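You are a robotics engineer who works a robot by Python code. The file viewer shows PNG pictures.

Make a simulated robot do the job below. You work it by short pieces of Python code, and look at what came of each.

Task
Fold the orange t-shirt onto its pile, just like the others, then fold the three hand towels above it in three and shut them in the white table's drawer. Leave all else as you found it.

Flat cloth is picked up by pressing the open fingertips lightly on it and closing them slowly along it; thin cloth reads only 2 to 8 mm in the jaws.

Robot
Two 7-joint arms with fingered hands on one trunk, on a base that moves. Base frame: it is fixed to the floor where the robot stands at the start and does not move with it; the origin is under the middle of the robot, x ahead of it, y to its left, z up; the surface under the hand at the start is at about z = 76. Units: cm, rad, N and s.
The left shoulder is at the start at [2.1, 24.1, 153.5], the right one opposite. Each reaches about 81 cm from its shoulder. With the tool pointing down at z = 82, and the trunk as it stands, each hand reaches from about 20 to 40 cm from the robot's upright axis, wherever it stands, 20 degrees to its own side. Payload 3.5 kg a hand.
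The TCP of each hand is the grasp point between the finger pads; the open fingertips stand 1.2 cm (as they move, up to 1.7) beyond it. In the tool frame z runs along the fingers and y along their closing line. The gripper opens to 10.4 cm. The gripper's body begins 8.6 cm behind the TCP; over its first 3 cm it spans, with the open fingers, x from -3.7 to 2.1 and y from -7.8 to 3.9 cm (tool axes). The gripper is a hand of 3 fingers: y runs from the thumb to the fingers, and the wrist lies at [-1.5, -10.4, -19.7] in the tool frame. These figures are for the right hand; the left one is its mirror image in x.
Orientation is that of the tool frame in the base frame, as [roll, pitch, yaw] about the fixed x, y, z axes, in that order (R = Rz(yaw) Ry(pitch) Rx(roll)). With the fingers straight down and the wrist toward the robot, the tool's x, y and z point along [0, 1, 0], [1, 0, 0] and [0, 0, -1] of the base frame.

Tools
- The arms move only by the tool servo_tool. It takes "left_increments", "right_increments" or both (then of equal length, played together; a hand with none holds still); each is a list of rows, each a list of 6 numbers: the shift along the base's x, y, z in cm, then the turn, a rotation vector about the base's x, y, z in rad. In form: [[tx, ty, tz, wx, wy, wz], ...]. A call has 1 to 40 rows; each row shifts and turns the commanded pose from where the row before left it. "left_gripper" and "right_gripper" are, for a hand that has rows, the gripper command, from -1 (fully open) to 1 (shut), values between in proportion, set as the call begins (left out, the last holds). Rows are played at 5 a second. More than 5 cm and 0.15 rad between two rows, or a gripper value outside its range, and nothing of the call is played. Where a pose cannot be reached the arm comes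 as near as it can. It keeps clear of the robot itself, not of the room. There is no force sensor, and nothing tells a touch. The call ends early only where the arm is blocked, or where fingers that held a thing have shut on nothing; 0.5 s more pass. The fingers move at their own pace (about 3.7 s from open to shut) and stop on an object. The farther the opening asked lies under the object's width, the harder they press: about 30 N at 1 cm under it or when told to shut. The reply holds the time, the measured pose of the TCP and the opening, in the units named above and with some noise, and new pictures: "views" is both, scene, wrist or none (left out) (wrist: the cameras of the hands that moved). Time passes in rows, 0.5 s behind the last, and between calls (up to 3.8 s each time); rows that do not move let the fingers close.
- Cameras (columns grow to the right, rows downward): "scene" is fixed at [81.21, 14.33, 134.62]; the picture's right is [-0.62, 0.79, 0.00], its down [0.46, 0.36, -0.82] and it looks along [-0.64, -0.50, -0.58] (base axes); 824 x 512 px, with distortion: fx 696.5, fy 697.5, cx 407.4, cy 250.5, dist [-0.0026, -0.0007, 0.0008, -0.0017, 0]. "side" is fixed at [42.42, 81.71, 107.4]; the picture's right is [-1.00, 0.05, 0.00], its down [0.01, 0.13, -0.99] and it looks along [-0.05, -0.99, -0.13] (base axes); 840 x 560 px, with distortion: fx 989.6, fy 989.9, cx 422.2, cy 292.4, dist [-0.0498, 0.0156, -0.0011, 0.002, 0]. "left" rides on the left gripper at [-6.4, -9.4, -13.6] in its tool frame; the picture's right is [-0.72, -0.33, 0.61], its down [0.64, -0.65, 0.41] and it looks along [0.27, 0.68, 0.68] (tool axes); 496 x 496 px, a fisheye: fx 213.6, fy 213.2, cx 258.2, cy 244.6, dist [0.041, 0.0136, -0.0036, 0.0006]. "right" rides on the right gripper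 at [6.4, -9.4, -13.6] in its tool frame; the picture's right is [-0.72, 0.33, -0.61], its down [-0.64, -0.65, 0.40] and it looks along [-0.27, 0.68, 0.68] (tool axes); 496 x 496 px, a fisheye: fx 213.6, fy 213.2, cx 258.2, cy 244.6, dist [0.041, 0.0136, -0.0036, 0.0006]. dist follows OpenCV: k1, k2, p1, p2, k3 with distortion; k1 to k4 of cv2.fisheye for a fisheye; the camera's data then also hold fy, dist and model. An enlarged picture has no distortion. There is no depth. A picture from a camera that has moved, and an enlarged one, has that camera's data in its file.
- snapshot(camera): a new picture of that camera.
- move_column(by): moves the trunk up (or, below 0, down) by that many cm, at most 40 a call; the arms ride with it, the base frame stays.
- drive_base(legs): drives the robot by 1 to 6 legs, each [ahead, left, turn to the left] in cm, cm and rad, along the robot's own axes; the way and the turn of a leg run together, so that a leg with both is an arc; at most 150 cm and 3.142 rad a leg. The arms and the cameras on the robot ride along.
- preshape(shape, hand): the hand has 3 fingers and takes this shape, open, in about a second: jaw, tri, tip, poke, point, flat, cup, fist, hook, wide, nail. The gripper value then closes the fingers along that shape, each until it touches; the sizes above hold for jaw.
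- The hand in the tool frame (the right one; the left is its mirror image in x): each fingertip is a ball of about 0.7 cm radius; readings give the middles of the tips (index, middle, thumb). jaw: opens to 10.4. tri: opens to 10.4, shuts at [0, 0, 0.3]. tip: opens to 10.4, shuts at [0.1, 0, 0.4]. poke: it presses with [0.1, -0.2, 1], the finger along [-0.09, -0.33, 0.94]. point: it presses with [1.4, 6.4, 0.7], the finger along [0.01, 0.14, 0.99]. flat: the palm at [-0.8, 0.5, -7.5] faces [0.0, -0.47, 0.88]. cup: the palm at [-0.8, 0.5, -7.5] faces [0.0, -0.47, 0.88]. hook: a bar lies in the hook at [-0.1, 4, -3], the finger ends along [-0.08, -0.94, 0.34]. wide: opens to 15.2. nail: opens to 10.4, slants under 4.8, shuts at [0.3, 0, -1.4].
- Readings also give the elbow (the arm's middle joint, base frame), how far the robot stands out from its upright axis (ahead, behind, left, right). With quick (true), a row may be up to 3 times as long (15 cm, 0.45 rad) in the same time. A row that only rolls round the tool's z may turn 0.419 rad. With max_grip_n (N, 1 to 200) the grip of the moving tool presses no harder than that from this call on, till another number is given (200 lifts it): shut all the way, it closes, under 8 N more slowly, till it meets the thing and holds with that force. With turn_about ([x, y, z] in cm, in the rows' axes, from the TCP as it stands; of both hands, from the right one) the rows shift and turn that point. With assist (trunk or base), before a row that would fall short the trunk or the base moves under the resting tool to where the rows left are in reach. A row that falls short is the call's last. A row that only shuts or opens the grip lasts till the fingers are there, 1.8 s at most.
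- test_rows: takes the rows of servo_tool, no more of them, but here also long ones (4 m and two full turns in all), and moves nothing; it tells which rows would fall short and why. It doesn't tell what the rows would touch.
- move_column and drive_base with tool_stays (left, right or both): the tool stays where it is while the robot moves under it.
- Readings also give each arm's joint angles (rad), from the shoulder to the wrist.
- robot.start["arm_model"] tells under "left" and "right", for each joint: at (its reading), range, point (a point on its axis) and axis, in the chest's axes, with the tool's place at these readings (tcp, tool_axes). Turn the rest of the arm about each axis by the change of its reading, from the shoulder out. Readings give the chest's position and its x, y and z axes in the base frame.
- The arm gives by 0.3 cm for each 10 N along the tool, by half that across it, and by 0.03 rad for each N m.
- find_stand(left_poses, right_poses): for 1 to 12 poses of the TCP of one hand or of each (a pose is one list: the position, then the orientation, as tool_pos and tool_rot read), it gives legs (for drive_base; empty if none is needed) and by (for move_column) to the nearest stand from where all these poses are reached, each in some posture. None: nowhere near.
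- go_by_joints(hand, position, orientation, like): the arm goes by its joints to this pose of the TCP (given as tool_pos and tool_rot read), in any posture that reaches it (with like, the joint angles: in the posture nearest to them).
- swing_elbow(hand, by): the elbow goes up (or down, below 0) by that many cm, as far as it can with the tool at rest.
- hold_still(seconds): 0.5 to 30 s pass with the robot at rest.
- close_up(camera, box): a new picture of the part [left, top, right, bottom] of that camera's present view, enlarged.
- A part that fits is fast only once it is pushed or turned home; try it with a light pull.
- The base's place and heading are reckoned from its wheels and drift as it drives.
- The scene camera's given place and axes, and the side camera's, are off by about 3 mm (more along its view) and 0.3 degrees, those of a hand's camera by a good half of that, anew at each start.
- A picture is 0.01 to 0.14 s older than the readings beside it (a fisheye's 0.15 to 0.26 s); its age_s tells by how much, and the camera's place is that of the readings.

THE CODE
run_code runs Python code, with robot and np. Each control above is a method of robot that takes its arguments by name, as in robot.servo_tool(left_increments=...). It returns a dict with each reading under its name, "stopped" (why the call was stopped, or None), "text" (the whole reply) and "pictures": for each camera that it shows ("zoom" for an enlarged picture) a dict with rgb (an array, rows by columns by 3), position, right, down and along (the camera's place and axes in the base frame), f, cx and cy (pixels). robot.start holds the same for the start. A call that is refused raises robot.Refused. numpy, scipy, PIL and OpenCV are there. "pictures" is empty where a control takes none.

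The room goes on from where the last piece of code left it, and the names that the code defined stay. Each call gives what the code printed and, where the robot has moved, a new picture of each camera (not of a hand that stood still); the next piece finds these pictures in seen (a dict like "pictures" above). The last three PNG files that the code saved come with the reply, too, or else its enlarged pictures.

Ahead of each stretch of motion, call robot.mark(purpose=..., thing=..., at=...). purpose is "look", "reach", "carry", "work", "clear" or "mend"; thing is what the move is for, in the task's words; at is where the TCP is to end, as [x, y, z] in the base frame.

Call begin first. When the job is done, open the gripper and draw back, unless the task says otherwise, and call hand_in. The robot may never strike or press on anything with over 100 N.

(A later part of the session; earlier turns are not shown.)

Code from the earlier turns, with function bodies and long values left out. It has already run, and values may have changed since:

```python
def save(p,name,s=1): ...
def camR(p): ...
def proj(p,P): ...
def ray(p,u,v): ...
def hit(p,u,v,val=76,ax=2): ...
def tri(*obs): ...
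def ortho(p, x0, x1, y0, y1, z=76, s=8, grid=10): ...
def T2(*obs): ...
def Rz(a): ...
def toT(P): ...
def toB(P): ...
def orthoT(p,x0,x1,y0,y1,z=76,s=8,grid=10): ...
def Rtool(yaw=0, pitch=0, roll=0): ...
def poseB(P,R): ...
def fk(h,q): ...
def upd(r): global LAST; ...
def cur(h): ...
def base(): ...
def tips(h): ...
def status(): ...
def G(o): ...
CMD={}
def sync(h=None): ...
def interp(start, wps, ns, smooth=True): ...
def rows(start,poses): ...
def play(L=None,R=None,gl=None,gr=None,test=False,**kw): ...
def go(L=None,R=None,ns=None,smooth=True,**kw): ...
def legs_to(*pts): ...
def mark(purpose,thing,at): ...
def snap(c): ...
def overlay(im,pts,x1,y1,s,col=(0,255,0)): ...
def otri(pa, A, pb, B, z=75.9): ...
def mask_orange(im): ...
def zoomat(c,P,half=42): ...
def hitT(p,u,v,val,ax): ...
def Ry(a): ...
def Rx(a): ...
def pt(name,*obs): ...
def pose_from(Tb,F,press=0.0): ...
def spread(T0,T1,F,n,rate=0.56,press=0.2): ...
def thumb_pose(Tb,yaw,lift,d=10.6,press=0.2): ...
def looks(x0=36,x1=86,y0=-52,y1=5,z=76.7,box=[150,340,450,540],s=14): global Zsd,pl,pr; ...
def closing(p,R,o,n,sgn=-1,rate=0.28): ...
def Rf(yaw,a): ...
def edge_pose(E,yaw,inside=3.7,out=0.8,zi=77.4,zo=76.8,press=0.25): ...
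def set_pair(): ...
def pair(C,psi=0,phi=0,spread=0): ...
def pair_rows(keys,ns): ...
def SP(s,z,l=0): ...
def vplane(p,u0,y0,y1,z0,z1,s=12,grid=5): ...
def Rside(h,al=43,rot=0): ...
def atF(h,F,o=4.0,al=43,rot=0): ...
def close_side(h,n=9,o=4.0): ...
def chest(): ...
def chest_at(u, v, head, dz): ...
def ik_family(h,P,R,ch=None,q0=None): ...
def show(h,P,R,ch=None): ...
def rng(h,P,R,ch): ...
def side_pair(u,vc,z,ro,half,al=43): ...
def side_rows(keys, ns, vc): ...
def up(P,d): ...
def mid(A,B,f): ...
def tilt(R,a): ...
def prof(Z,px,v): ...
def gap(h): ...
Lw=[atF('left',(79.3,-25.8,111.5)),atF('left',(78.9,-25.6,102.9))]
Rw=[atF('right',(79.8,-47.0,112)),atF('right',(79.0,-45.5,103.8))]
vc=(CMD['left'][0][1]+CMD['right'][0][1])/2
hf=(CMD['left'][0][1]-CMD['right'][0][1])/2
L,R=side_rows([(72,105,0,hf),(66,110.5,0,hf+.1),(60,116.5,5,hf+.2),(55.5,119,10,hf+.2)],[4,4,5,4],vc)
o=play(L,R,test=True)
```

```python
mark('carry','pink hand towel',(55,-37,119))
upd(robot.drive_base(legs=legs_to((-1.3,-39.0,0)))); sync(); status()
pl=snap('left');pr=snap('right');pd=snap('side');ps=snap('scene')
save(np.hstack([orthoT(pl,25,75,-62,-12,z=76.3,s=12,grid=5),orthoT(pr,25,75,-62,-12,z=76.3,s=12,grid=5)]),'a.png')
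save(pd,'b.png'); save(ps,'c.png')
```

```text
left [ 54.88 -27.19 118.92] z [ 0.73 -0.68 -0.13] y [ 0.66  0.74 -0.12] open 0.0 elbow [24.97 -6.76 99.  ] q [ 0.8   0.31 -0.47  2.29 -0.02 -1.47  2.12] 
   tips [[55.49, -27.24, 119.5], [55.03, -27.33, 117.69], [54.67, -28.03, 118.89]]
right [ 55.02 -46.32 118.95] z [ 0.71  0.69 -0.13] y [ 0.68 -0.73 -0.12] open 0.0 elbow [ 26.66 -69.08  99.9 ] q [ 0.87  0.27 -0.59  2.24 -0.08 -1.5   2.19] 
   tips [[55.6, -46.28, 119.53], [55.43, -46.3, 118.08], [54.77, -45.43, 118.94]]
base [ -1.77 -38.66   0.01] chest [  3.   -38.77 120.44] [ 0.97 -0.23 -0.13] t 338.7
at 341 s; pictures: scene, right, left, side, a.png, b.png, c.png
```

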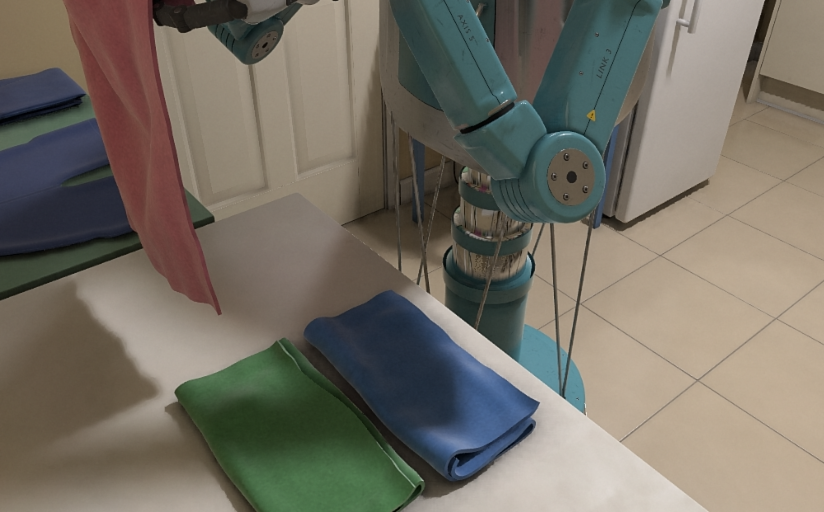

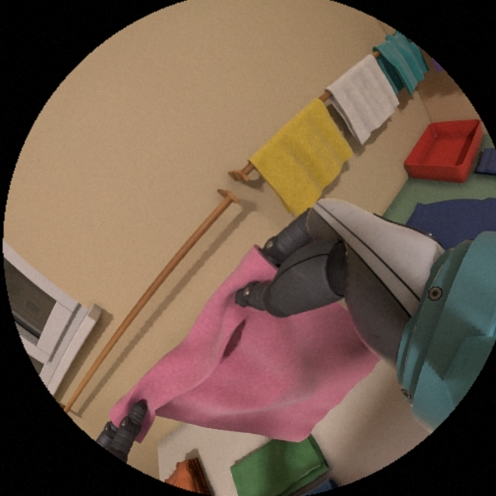

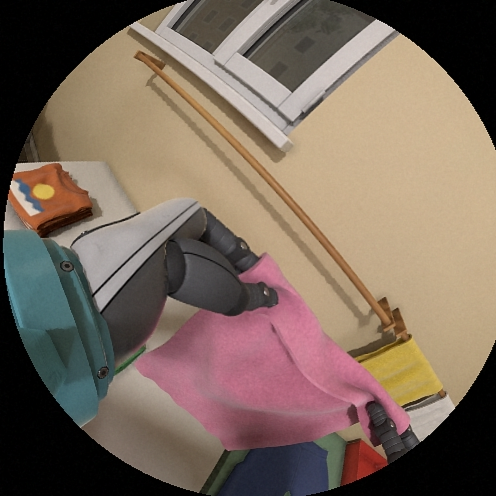

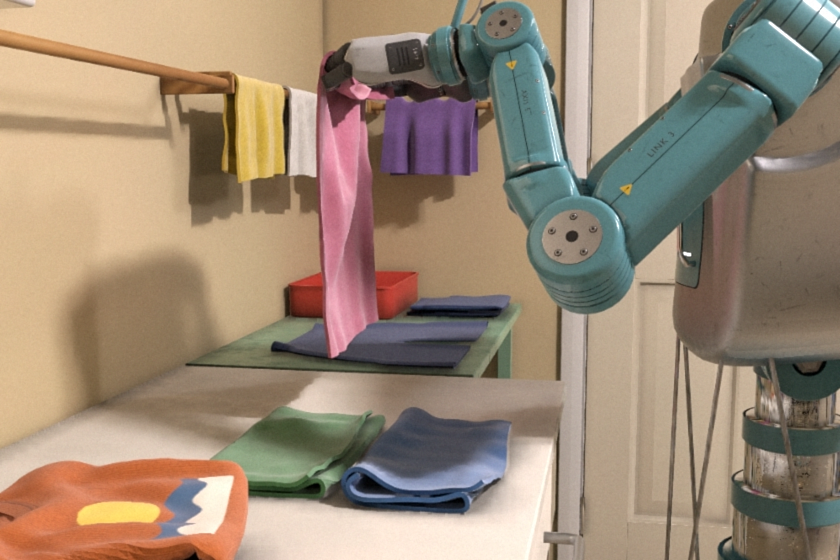

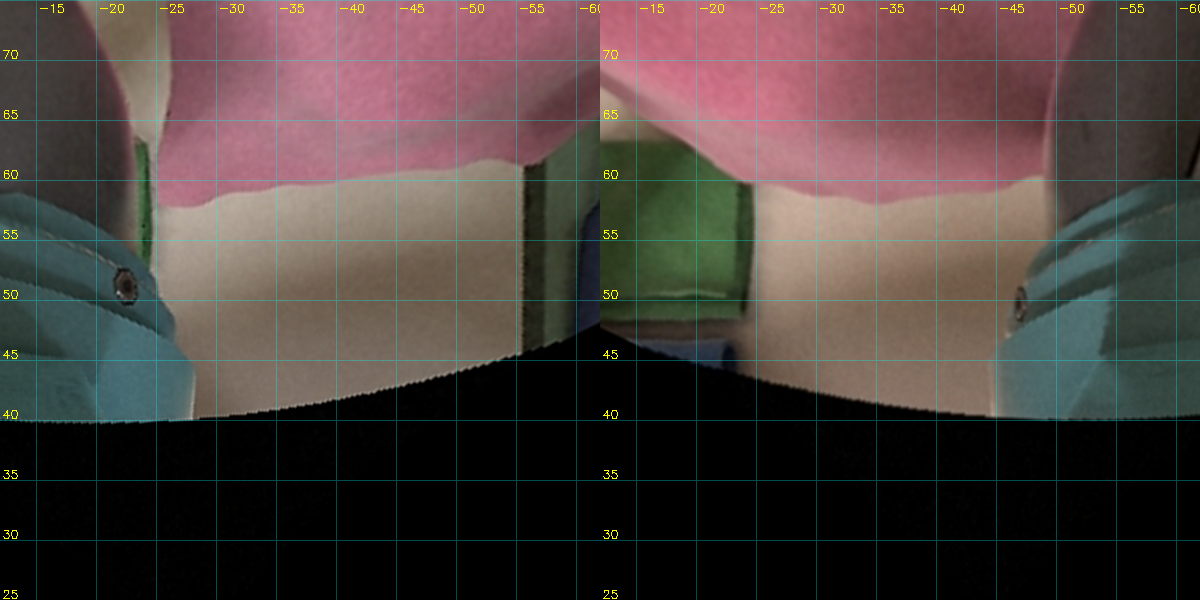

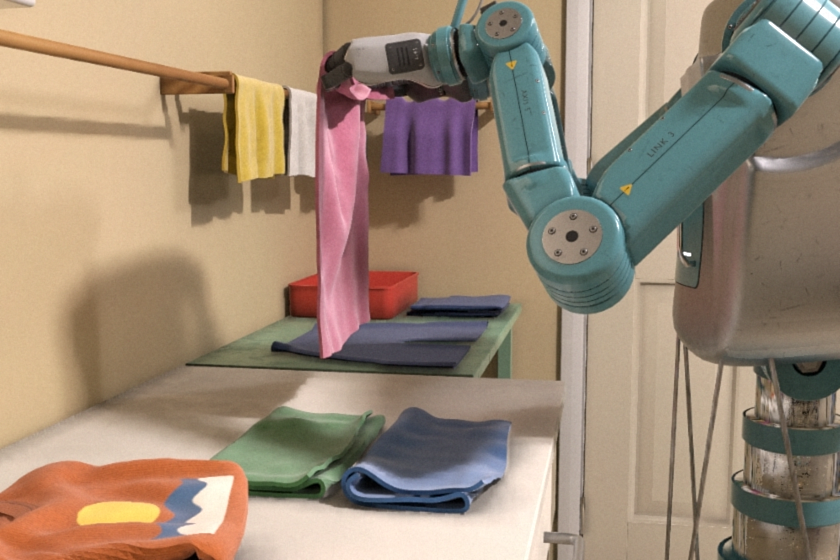

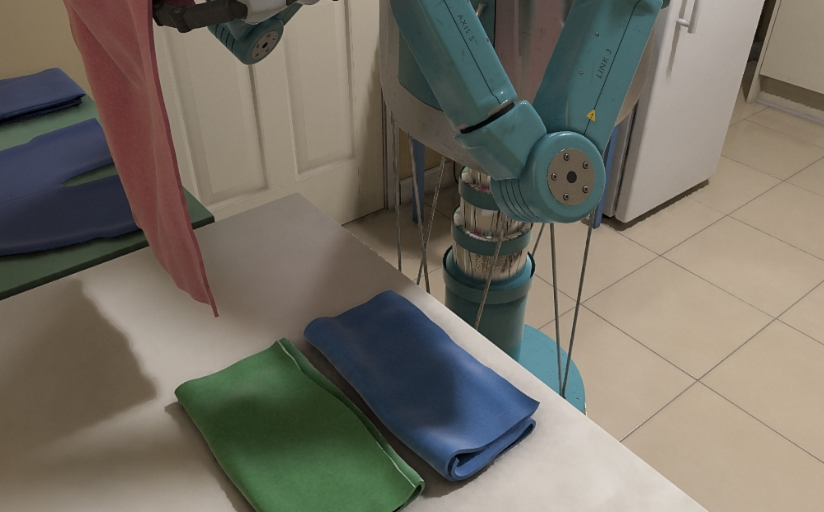

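```python
print(hitT(pd,322,358,-25,1))
L,R=side_rows([(60.3,114.8,34,9.8),(60,111.3,42,9.9),(55.2,107.4,48,9.9),(45,98,60,10)],[7,4,4,7],-39)
o=play(L,R,test=True)
if 'every row' in o['text']:
    mark('carry','pink hand towel',(45,-39,98))
    play(L,R); status()
    looks(28,72,-62,-18,z=76.5,box=[230,230,500,440],s=14)
```

```text
[ 55.61 -25.    84.3 ]
every row is in reach
left fingertips at the last pose, as now bent (base frame): [[37.8, -39.0, 98.0], [36.1, -38.7, 97.1], [36.6, -39.5, 98.2]]
right fingertips at the last pose, as now bent (base frame): [[33.1, -58.4, 97.9], [31.9, -58.1, 97.2], [32.3, -57.3, 98.2]]
left [ 45.05 -29.01  97.99] z [ 0.37 -0.68 -0.63] y [ 0.34  0.73 -0.59] open 0.0 elbow [21.72 -6.51 96.4 ] q [ 0.66  0.33 -0.56  2.28  0.41 -2.01  2.36] 
   tips [[45.88, -29.06, 97.9], [44.03, -29.25, 97.01], [44.71, -29.89, 98.13]]
right [ 44.97 -48.98  98.  ] z [ 0.37  0.68 -0.63] y [ 0.34 -0.73 -0.59] open 0.0 elbow [ 22.53 -73.27  97.7 ] q [ 0.7   0.41 -0.61  2.29  0.48 -1.98  2.44] 
   tips [[45.73, -48.88, 97.96], [44.19, -48.97, 96.92], [44.57, -48.27, 98.03]]
base [ -1.72 -38.66   0.01] chest [  3.04 -38.76 120.43] [ 0.97 -0.23 -0.13] t 348.4
at 349 s; pictures: scene, right, left, side, a.png, b.png, c.png
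```

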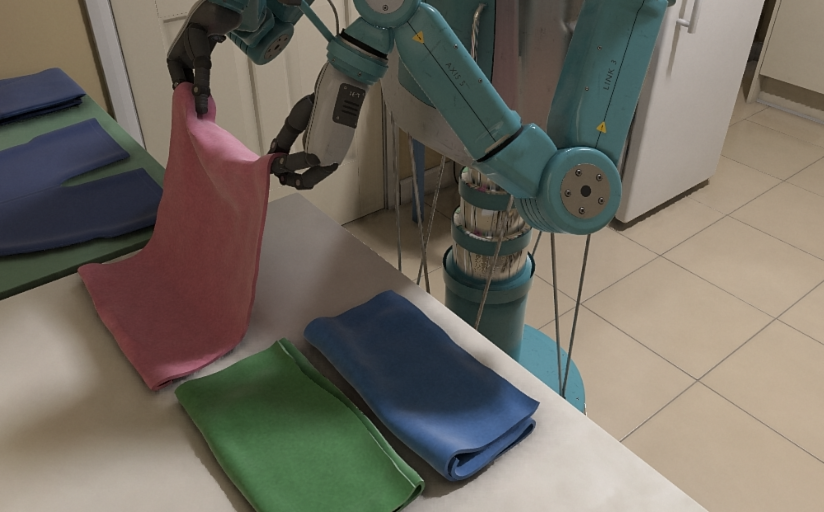

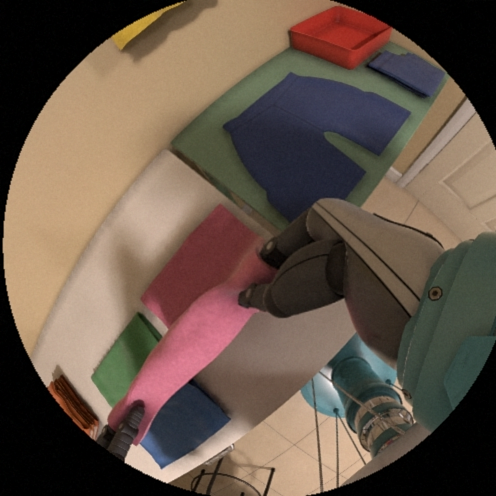

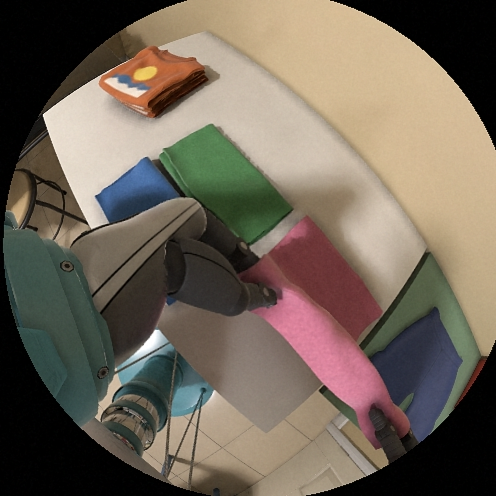

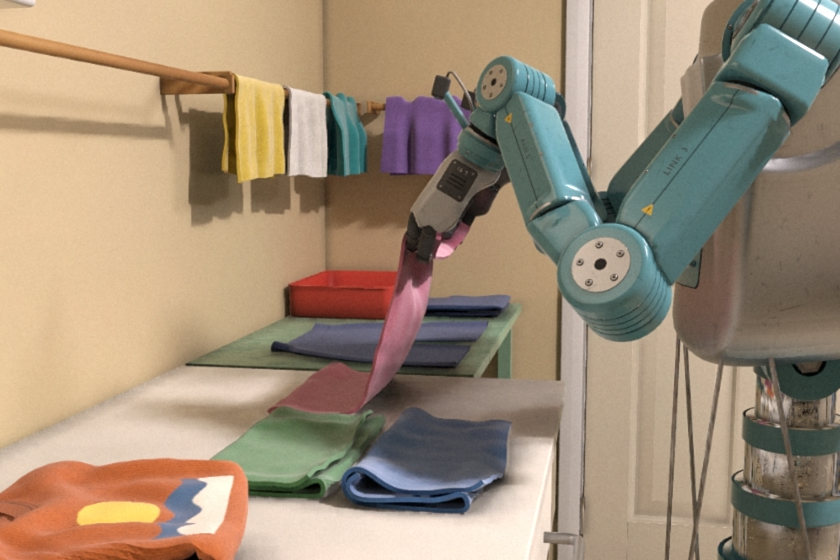

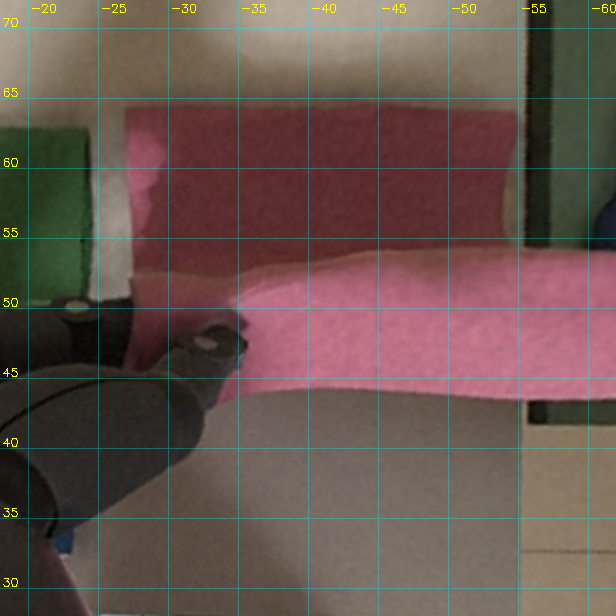

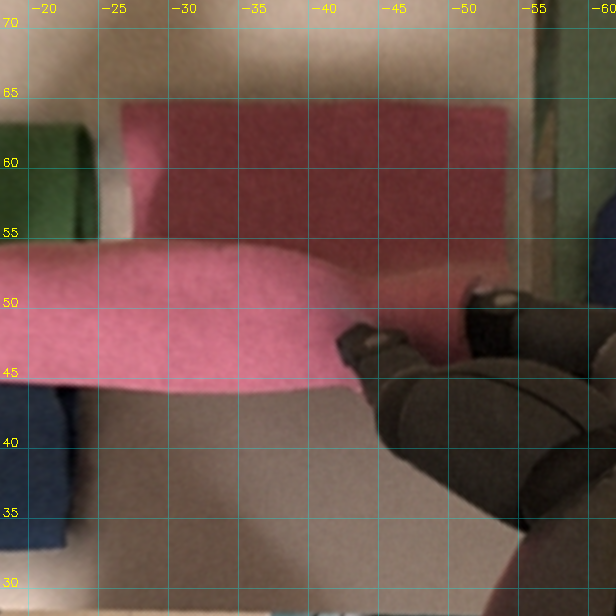

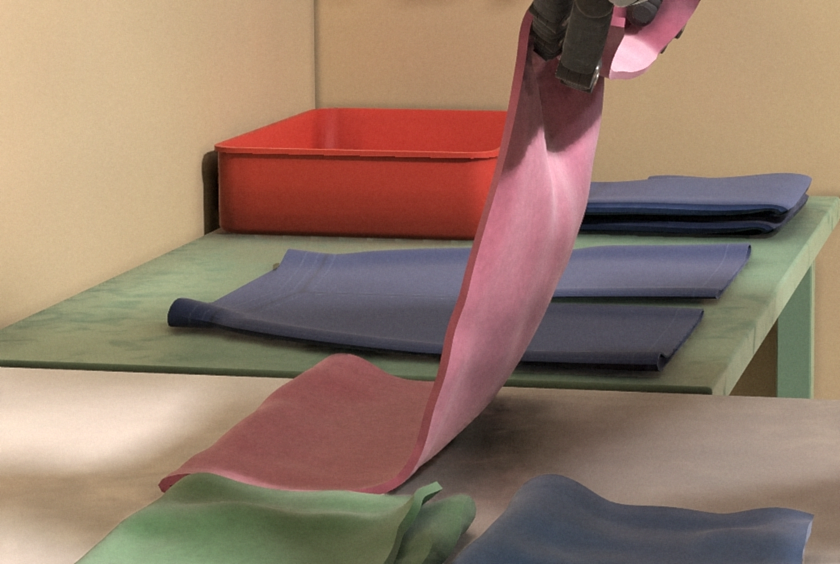

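```python
L,R=side_rows([(41.3,94,69,10.2),(38.3,90,80,10.4),(36.8,86,97,10.5),(38.4,82.8,112,10.6),(40.8,80.1,122,10.6)],[3,3,4,3,3],-40.3)
o=play(L,R,test=True)
if 'every row' in o['text']:
    mark('work','pink hand towel',(40.8,-40.3,80))
    play(L,R); status()
    Zs=robot.close_up(camera='scene',box=[60,180,400,410])['pictures']['zoom']; save(Zs,'a.png')
    save(orthoT(Zs,28,70,-60,-20,z=76.6,s=14,grid=5),'b.png')
    Zsd=robot.close_up(camera='side',box=[250,310,530,460])['pictures']['zoom']; save(Zsd,'c.png')
```

```text
every row is in reach
left fingertips at the last pose, as now bent (base frame): [[33.0, -38.6, 79.4], [31.4, -38.3, 80.6], [32.5, -39.3, 80.5]]
right fingertips at the last pose, as now bent (base frame): [[28.1, -58.9, 79.5], [26.5, -58.7, 80.3], [27.8, -58.3, 80.5]]
left [ 40.76 -29.89  80.08] z [-0.38 -0.69 -0.62] y [-0.37  0.73 -0.58] open 0.0 elbow [ 28.36  -7.59 102.5 ] q [ 1.01  0.32 -1.08  1.18  1.35 -1.85  2.37] 
   tips [[41.1, -30.0, 79.37], [39.42, -30.13, 80.52], [40.65, -30.78, 80.46]]
right [ 40.71 -50.67  80.11] z [-0.39  0.69 -0.61] y [-0.36 -0.73 -0.58] open 0.0 elbow [ 28.45 -72.67 103.7 ] q [ 1.04  0.42 -1.15  1.22  1.44 -1.81  2.34] 
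   tips [[41.09, -50.5, 79.55], [39.36, -50.68, 80.17], [40.52, -49.92, 80.55]]
base [ -1.72 -38.66   0.01] chest [  3.02 -38.76 120.48] [ 0.97 -0.23 -0.13] t 353.0
at 353 s; pictures: scene, right, left, side, a.png, b.png, c.png
```

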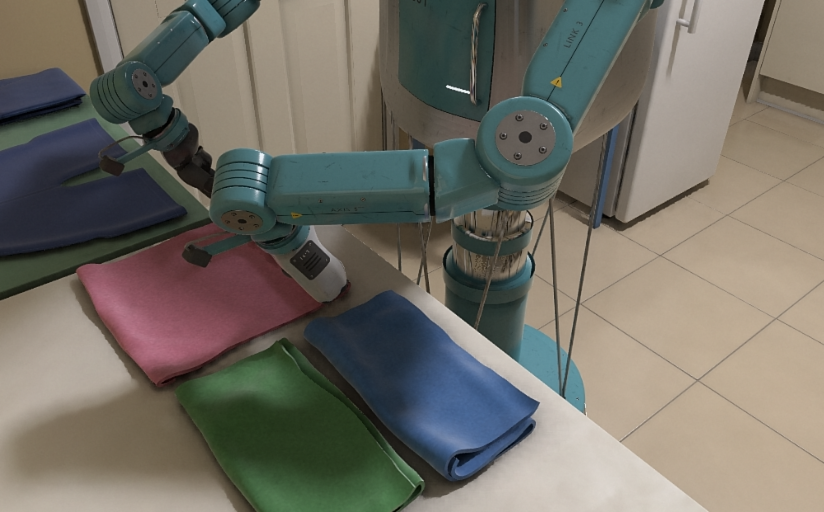

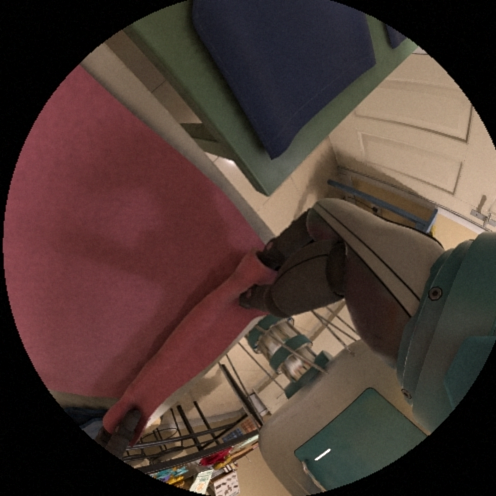

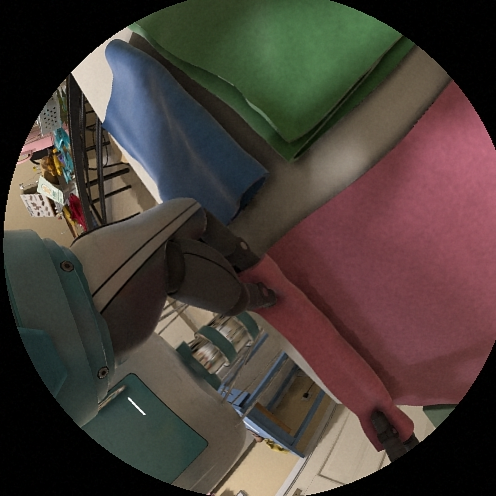

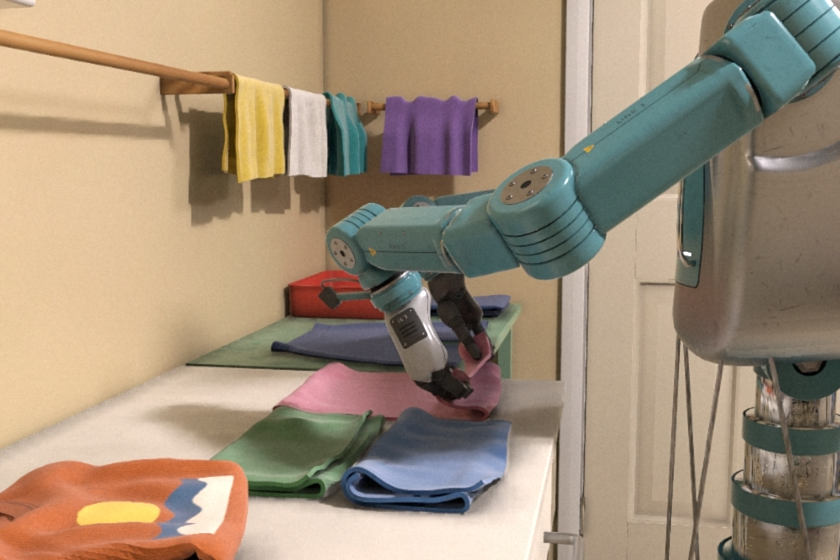

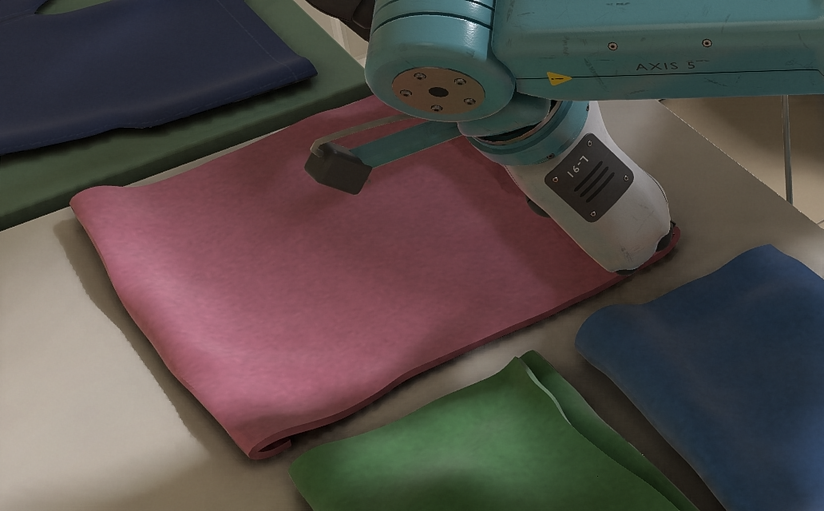

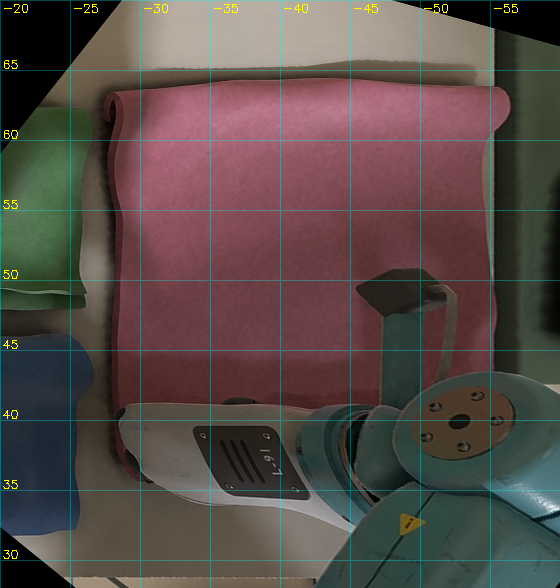

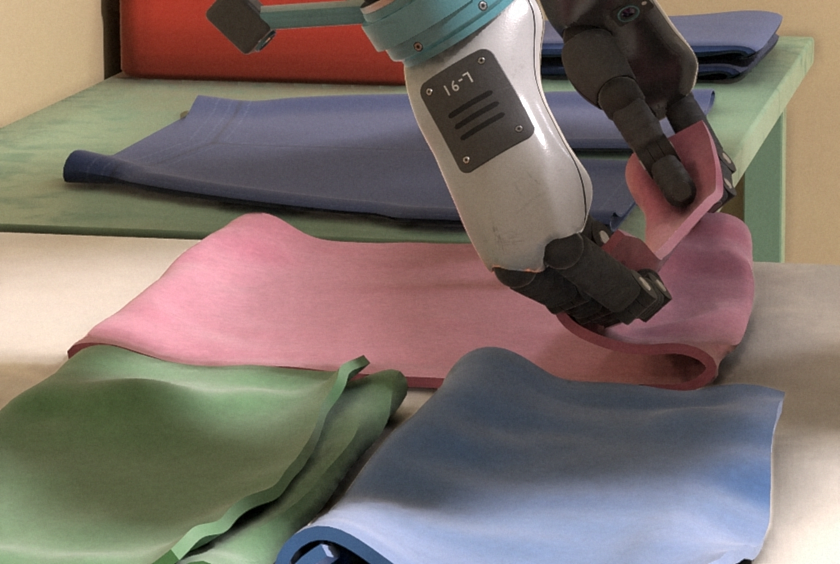

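```python
Za=robot.close_up(camera='scene',box=[110,330,250,417])['pictures']['zoom']; save(Za,'a.png')
Zb=robot.close_up(camera='scene',box=[40,230,180,317])['pictures']['zoom']; save(Zb,'b.png')
save(orthoT(Za,54,68,-36,-22,z=76.4,s=40,grid=2),'c.png')
for nm,u,v,vv in [('apex L',718,368,-27.8),('apex R',753,250,-54.5),('tail L',68,353,-27.5),('corner R',704,123,-53)]:
    print(nm,hitT(Zsd,u,v,vv,1))
```

```text
apex L [ 35.4  -27.8   77.54]
apex R [ 36.72 -54.5   76.81]
tail L [ 62.98 -27.5   77.  ]
corner R [ 39.04 -53.    83.37]
at 353 s; pictures: a.png, b.png, c.png
```

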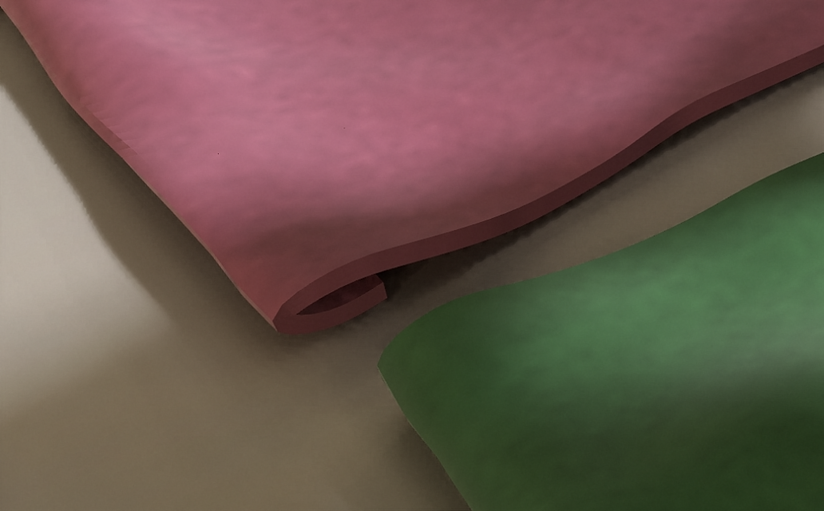

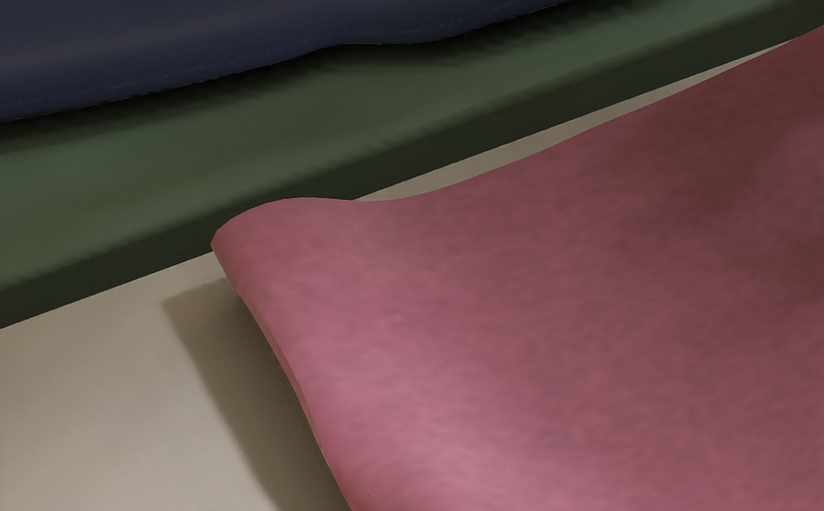

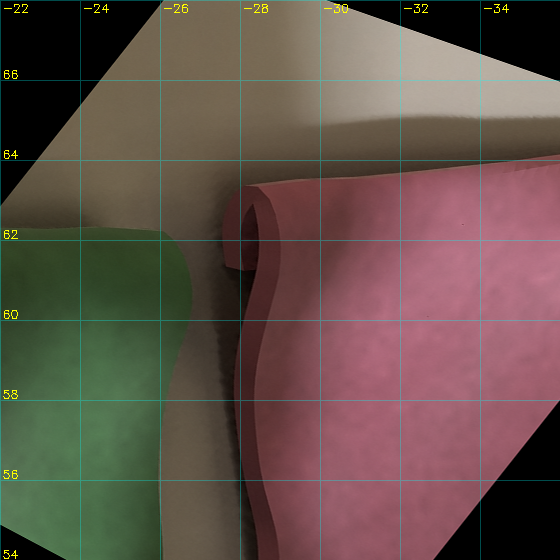

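```python
L,R=side_rows([(41.8,80,122,10.6),(42,80.0,122,10.4),(42.6,80,120,10.1),(45.3,79.9,112,9.9),(48.3,80.3,103,9.9),(50.5,82.7,94,9.9)],[2,2,3,3,3,3],-40.3)
o=play(L,R,test=True)
if 'every row' in o['text']:
    mark('work','pink hand towel',(50.5,-40.3,82.7))
    play(L[:2],R[:2]); play(L[2:],R[2:],gl=G(3.4),gr=G(3.4)); status()
    looks(28,70,-61,-19,z=76.6,box=[250,310,530,460],s=16)
```

```text
every row is in reach
left fingertips at the last pose, as now bent (base frame): [[42.6, -41.7, 82.3], [40.7, -41.3, 82.5], [41.5, -42.1, 83.0]]
right fingertips at the last pose, as now bent (base frame): [[38.0, -60.6, 82.4], [36.2, -60.2, 82.2], [37.2, -59.7, 83.1]]
left [ 50.49 -30.4   82.79] z [-0.05 -0.68 -0.73] y [-0.05  0.73 -0.68] open 3.53 elbow [ 29.58  -5.86 105.1 ] q [ 1.11  0.38 -1.14  1.33  1.12 -1.57  2.39] 
   tips [[50.97, -28.87, 80.82], [49.28, -28.92, 80.95], [50.59, -32.3, 84.25]]
right [ 50.53 -50.18  82.78] z [-0.05  0.68 -0.73] y [-0.04 -0.73 -0.68] open 3.56 elbow [ 29.07 -73.96 105.5 ] q [ 1.1   0.47 -1.14  1.37  1.15 -1.56  2.36] 
   tips [[50.98, -51.65, 80.83], [49.24, -51.67, 80.91], [50.74, -48.03, 84.31]]
base [ -1.72 -38.66   0.01] chest [  2.99 -38.75 120.49] [ 0.97 -0.23 -0.13] t 357.4
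at 357 s; pictures: scene, right, left, side, a.png, b.png, c.png
```

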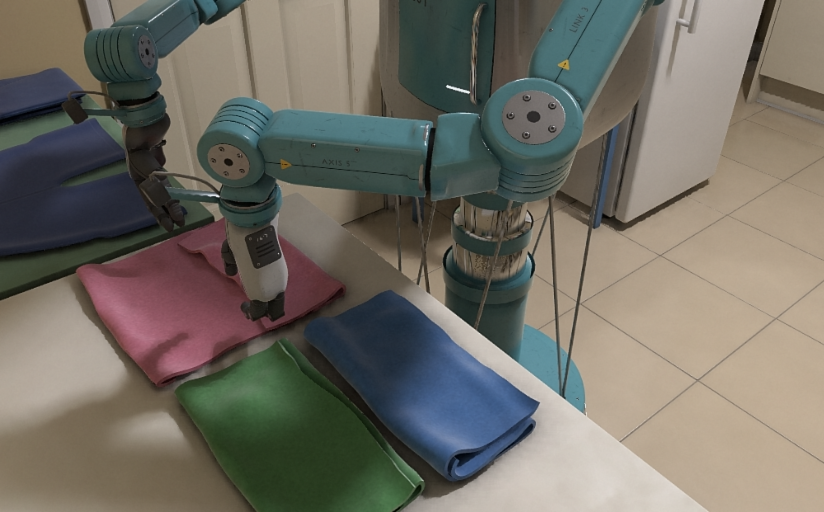

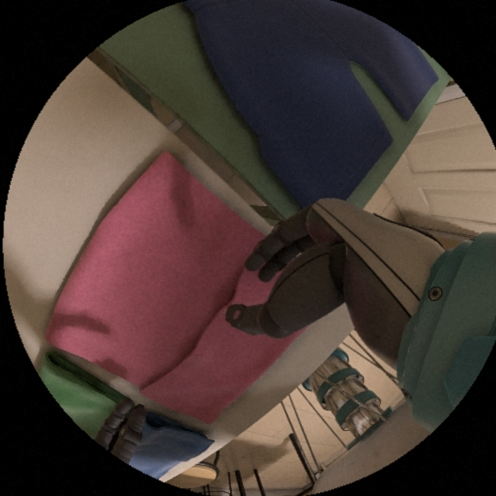

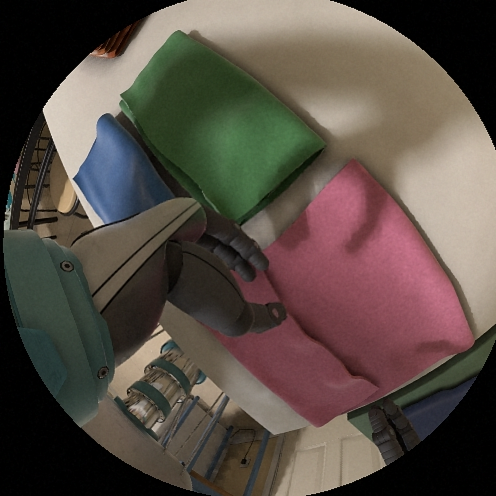

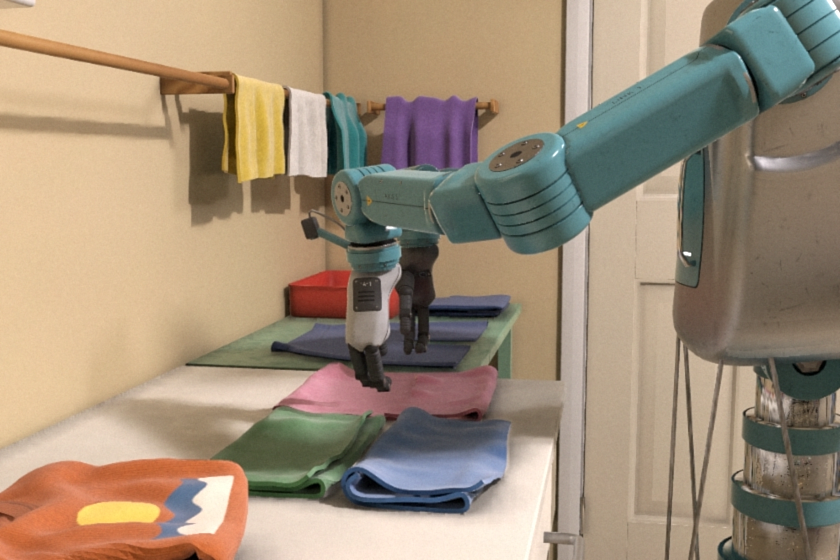

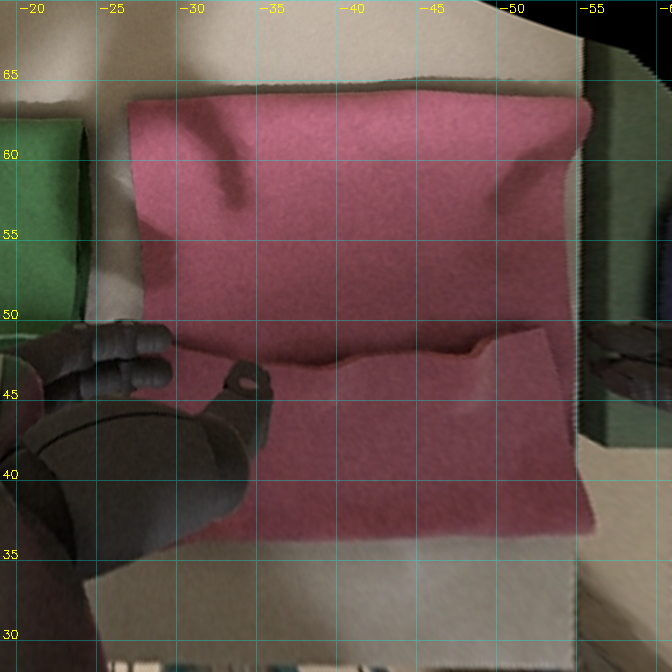

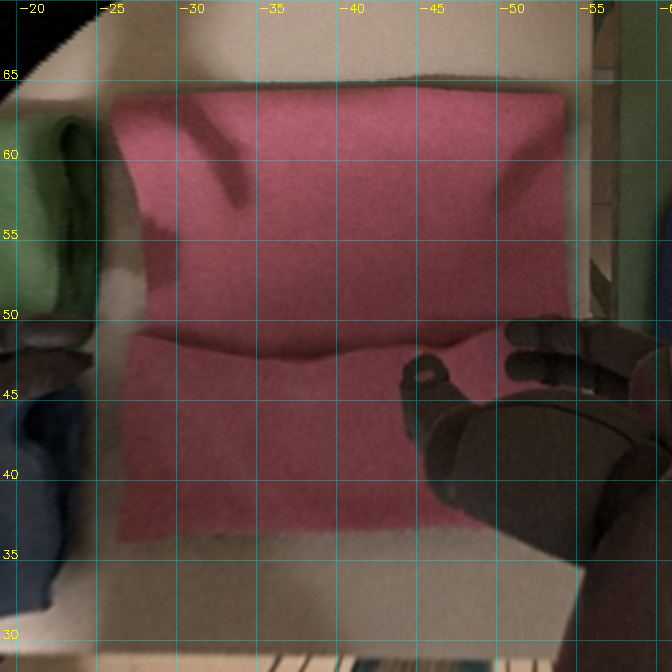

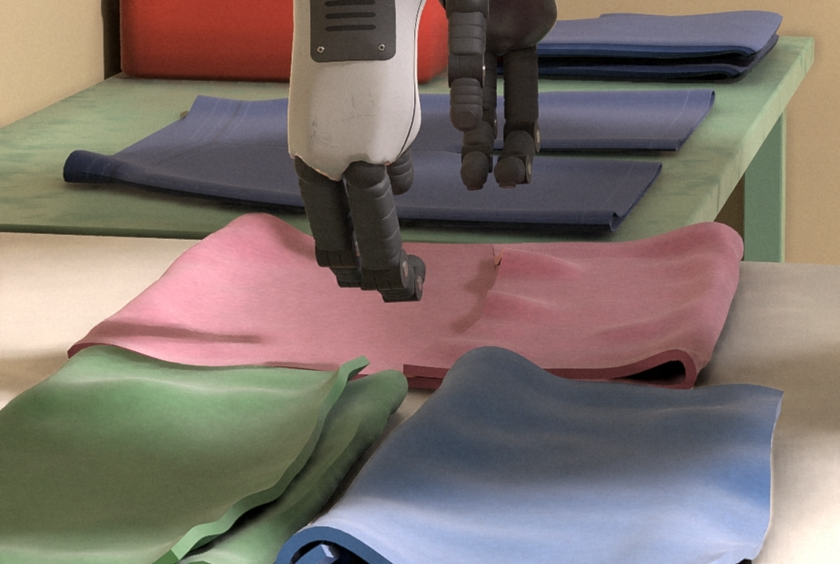

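```python
PL=edge_pose((63.9,-31.6),0,inside=4.1,out=0.9,zi=77.25,press=0.28); PR=edge_pose((64.1,-49.9),0,inside=4.1,out=0.9,zi=77.25,press=0.28)
Lw=[(PL[0]+[-3,0,6],mid(CMD['left'][1],PL[1],.72)),up(PL,[0.2,0,2.4]),PL]
Rw=[(PR[0]+[-3,0,6],mid(CMD['right'][1],PR[1],.72)),up(PR,[0.2,0,2.4]),PR]
o=go(Lw,Rw,[10,4,3],test=True)
if 'every row' in o['text']:
    mark('reach','pink hand towel',(PL[0]+PR[0])/2)
    go(Lw,Rw,[10,4,3],gl=G(3.6),gr=G(3.6)); status()
    Z1=robot.close_up(camera='scene',box=[30,220,290,400])['pictures']['zoom']; save(Z1,'a.png')
    play(closing(*PL,3.6,9,-1),closing(*PR,3.6,9,-1),gl=1,gr=1); print('gaps',gap('left'),gap('right'))
    Z2=robot.close_up(camera='scene',box=[30,220,290,400])['pictures']['zoom']; save(Z2,'b.png')
    a=zoomat('left',cur('right')[0],45); b=zoomat('right',cur('left')[0],45)
    save(np.hstack([b['rgb'],a['rgb']]),'c.png')
```

```text
every row is in reach
left fingertips at the last pose, as now bent (base frame): [[55.4, -46.4, 76.6], [55.8, -44.8, 76.6], [50.9, -44.7, 77.0]]
right fingertips at the last pose, as now bent (base frame): [[51.6, -63.1, 76.6], [51.2, -64.7, 76.6], [46.6, -62.4, 77.0]]
left [ 62.4  -31.64  77.39] z [-0.07 -0.   -1.  ] y [ 1.   -0.   -0.07] open 3.69 elbow [ 32.34 -14.35 107.3 ] q [ 1.26  0.1  -1.56  0.81  0.76 -0.87  1.  ] 
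   tips [[64.83, -32.25, 76.89], [64.87, -30.5, 76.82], [59.77, -31.65, 77.26]]
right [ 62.61 -49.89  77.36] z [-0.06  0.   -1.  ] y [ 1.    0.   -0.06] open 3.67 elbow [ 32.19 -66.83 107.2 ] q [ 1.25  0.23 -1.53  0.92  0.75 -0.87  0.98] 
   tips [[64.99, -49.33, 76.79], [65.13, -50.96, 76.79], [60.0, -49.87, 77.28]]
base [ -1.72 -38.66   0.01] chest [  2.95 -38.77 120.45] [ 0.97 -0.23 -0.13] t 361.2
gaps 1.52 1.46
at 364 s; pictures: scene, right, left, side, a.png, b.png, c.png
```

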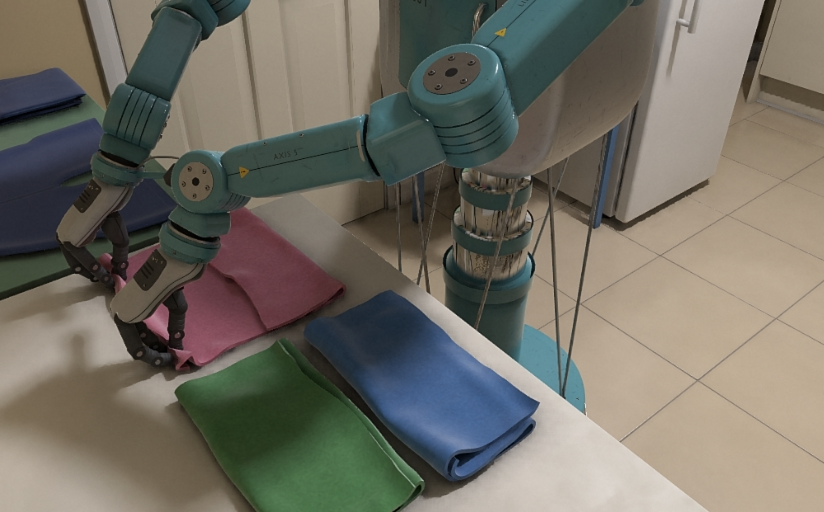

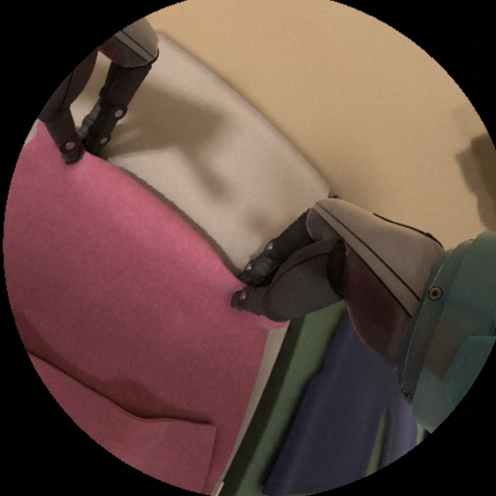

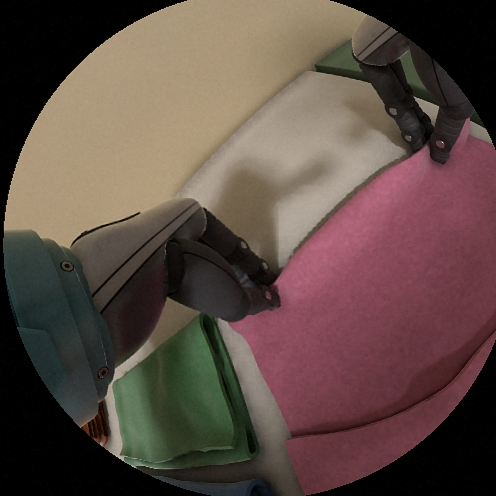

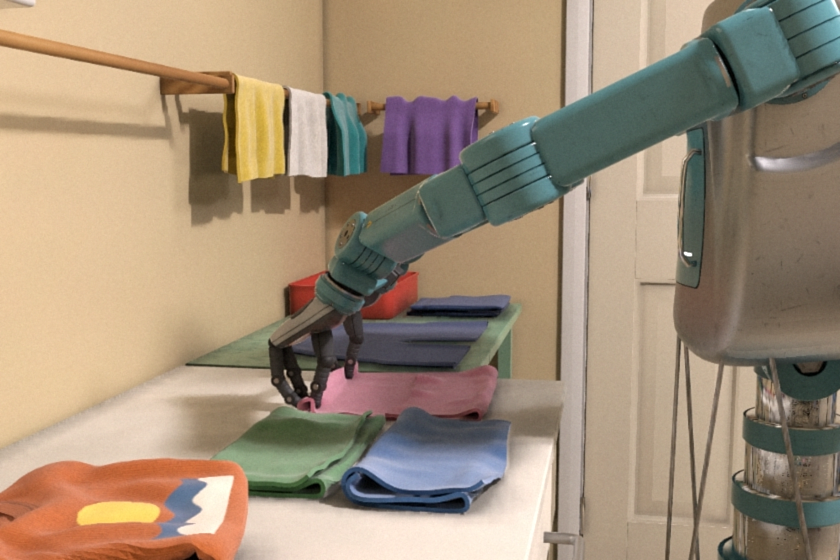

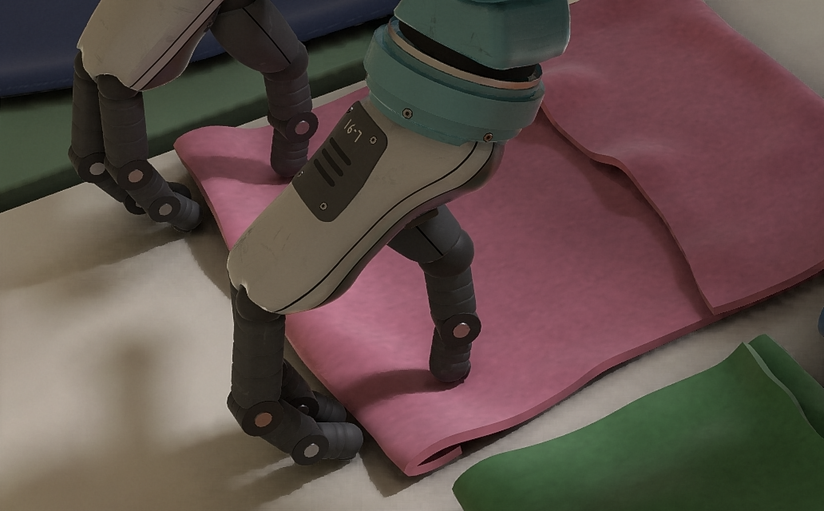

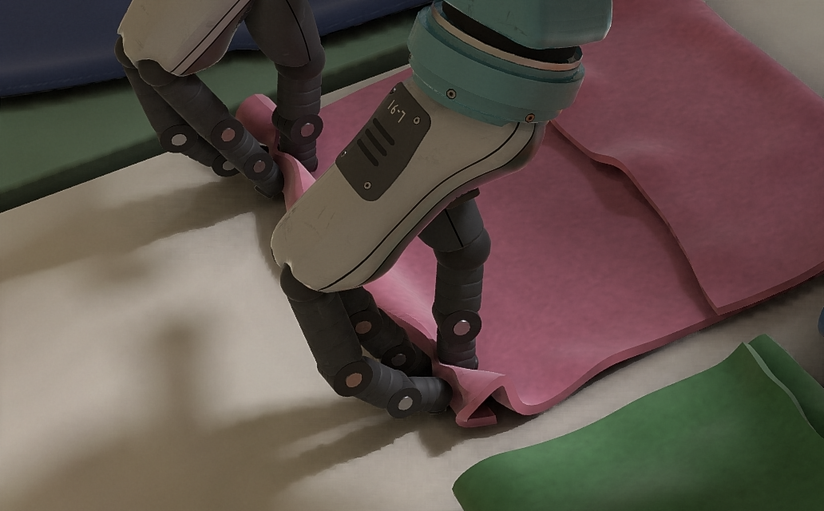

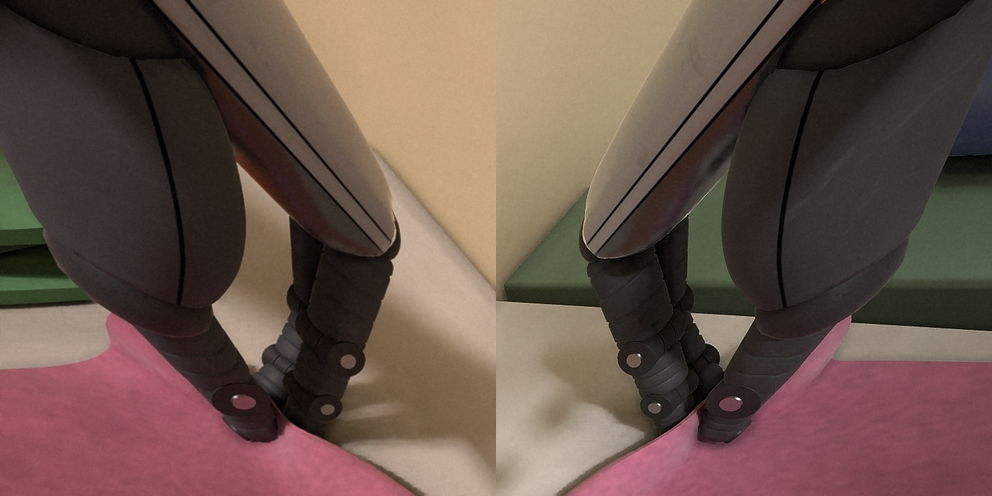

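```python
RL=PL[1];RR=PR[1]
K=[(60,80,0),(56.4,83,4),(51.2,83.6,11),(46.4,82.2,18),(43.2,80,24)]
Lw=[((u,-31.6,z),tilt(RL,a)) for u,z,a in K]; Rw=[((u,-49.9,z),tilt(RR,a)) for u,z,a in K]
o=go(Lw,Rw,[3,3,3,3,3],test=True)
if 'every row' in o['text']:
    mark('work','pink hand towel',(43.2,-40.7,80))
    go(Lw,Rw,[3,3,3,3,3]); status(); print('gaps',gap('left'),gap('right'))
    Zs=robot.close_up(camera='scene',box=[130,180,400,360])['pictures']['zoom']; save(Zs,'a.png')
    Zsd=robot.close_up(camera='side',box=[330,330,530,450])['pictures']['zoom']; save(Zsd,'b.png')
    save(orthoT(Zs,30,56,-60,-22,z=77.8,s=20,grid=5),'c.png')
```

```text
every row is in reach
left fingertips at the last pose, as now bent (base frame): [[34.9, -41.6, 79.8], [35.3, -39.9, 79.7], [33.7, -40.6, 79.3]]
right fingertips at the last pose, as now bent (base frame): [[30.9, -58.0, 79.8], [30.3, -59.8, 79.7], [29.4, -58.2, 79.3]]
left [ 43.25 -31.6   80.08] z [ 0.34 -0.   -0.94] y [ 0.94 -0.    0.34] open 0.0 elbow [ 26.77  -3.14 102.7 ] q [ 1.05  0.48 -1.8   1.98 -0.18 -1.52  1.79] 
   tips [[43.69, -32.35, 79.88], [43.69, -30.5, 79.72], [42.37, -31.66, 79.48]]
right [ 43.18 -49.83  80.06] z [ 0.34  0.   -0.94] y [0.94 0.   0.34] open 0.0 elbow [ 24.54 -78.23 102.9 ] q [ 0.99  0.63 -1.75  2.05 -0.24 -1.45  1.75] 
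   tips [[43.73, -49.23, 79.75], [43.43, -50.96, 79.63], [42.43, -49.62, 79.36]]
base [ -1.72 -38.66   0.01] chest [  2.98 -38.76 120.47] [ 0.97 -0.23 -0.13] t 367.1
gaps 1.35 1.19
at 367 s; pictures: scene, right, left, side, a.png, b.png, c.png
```

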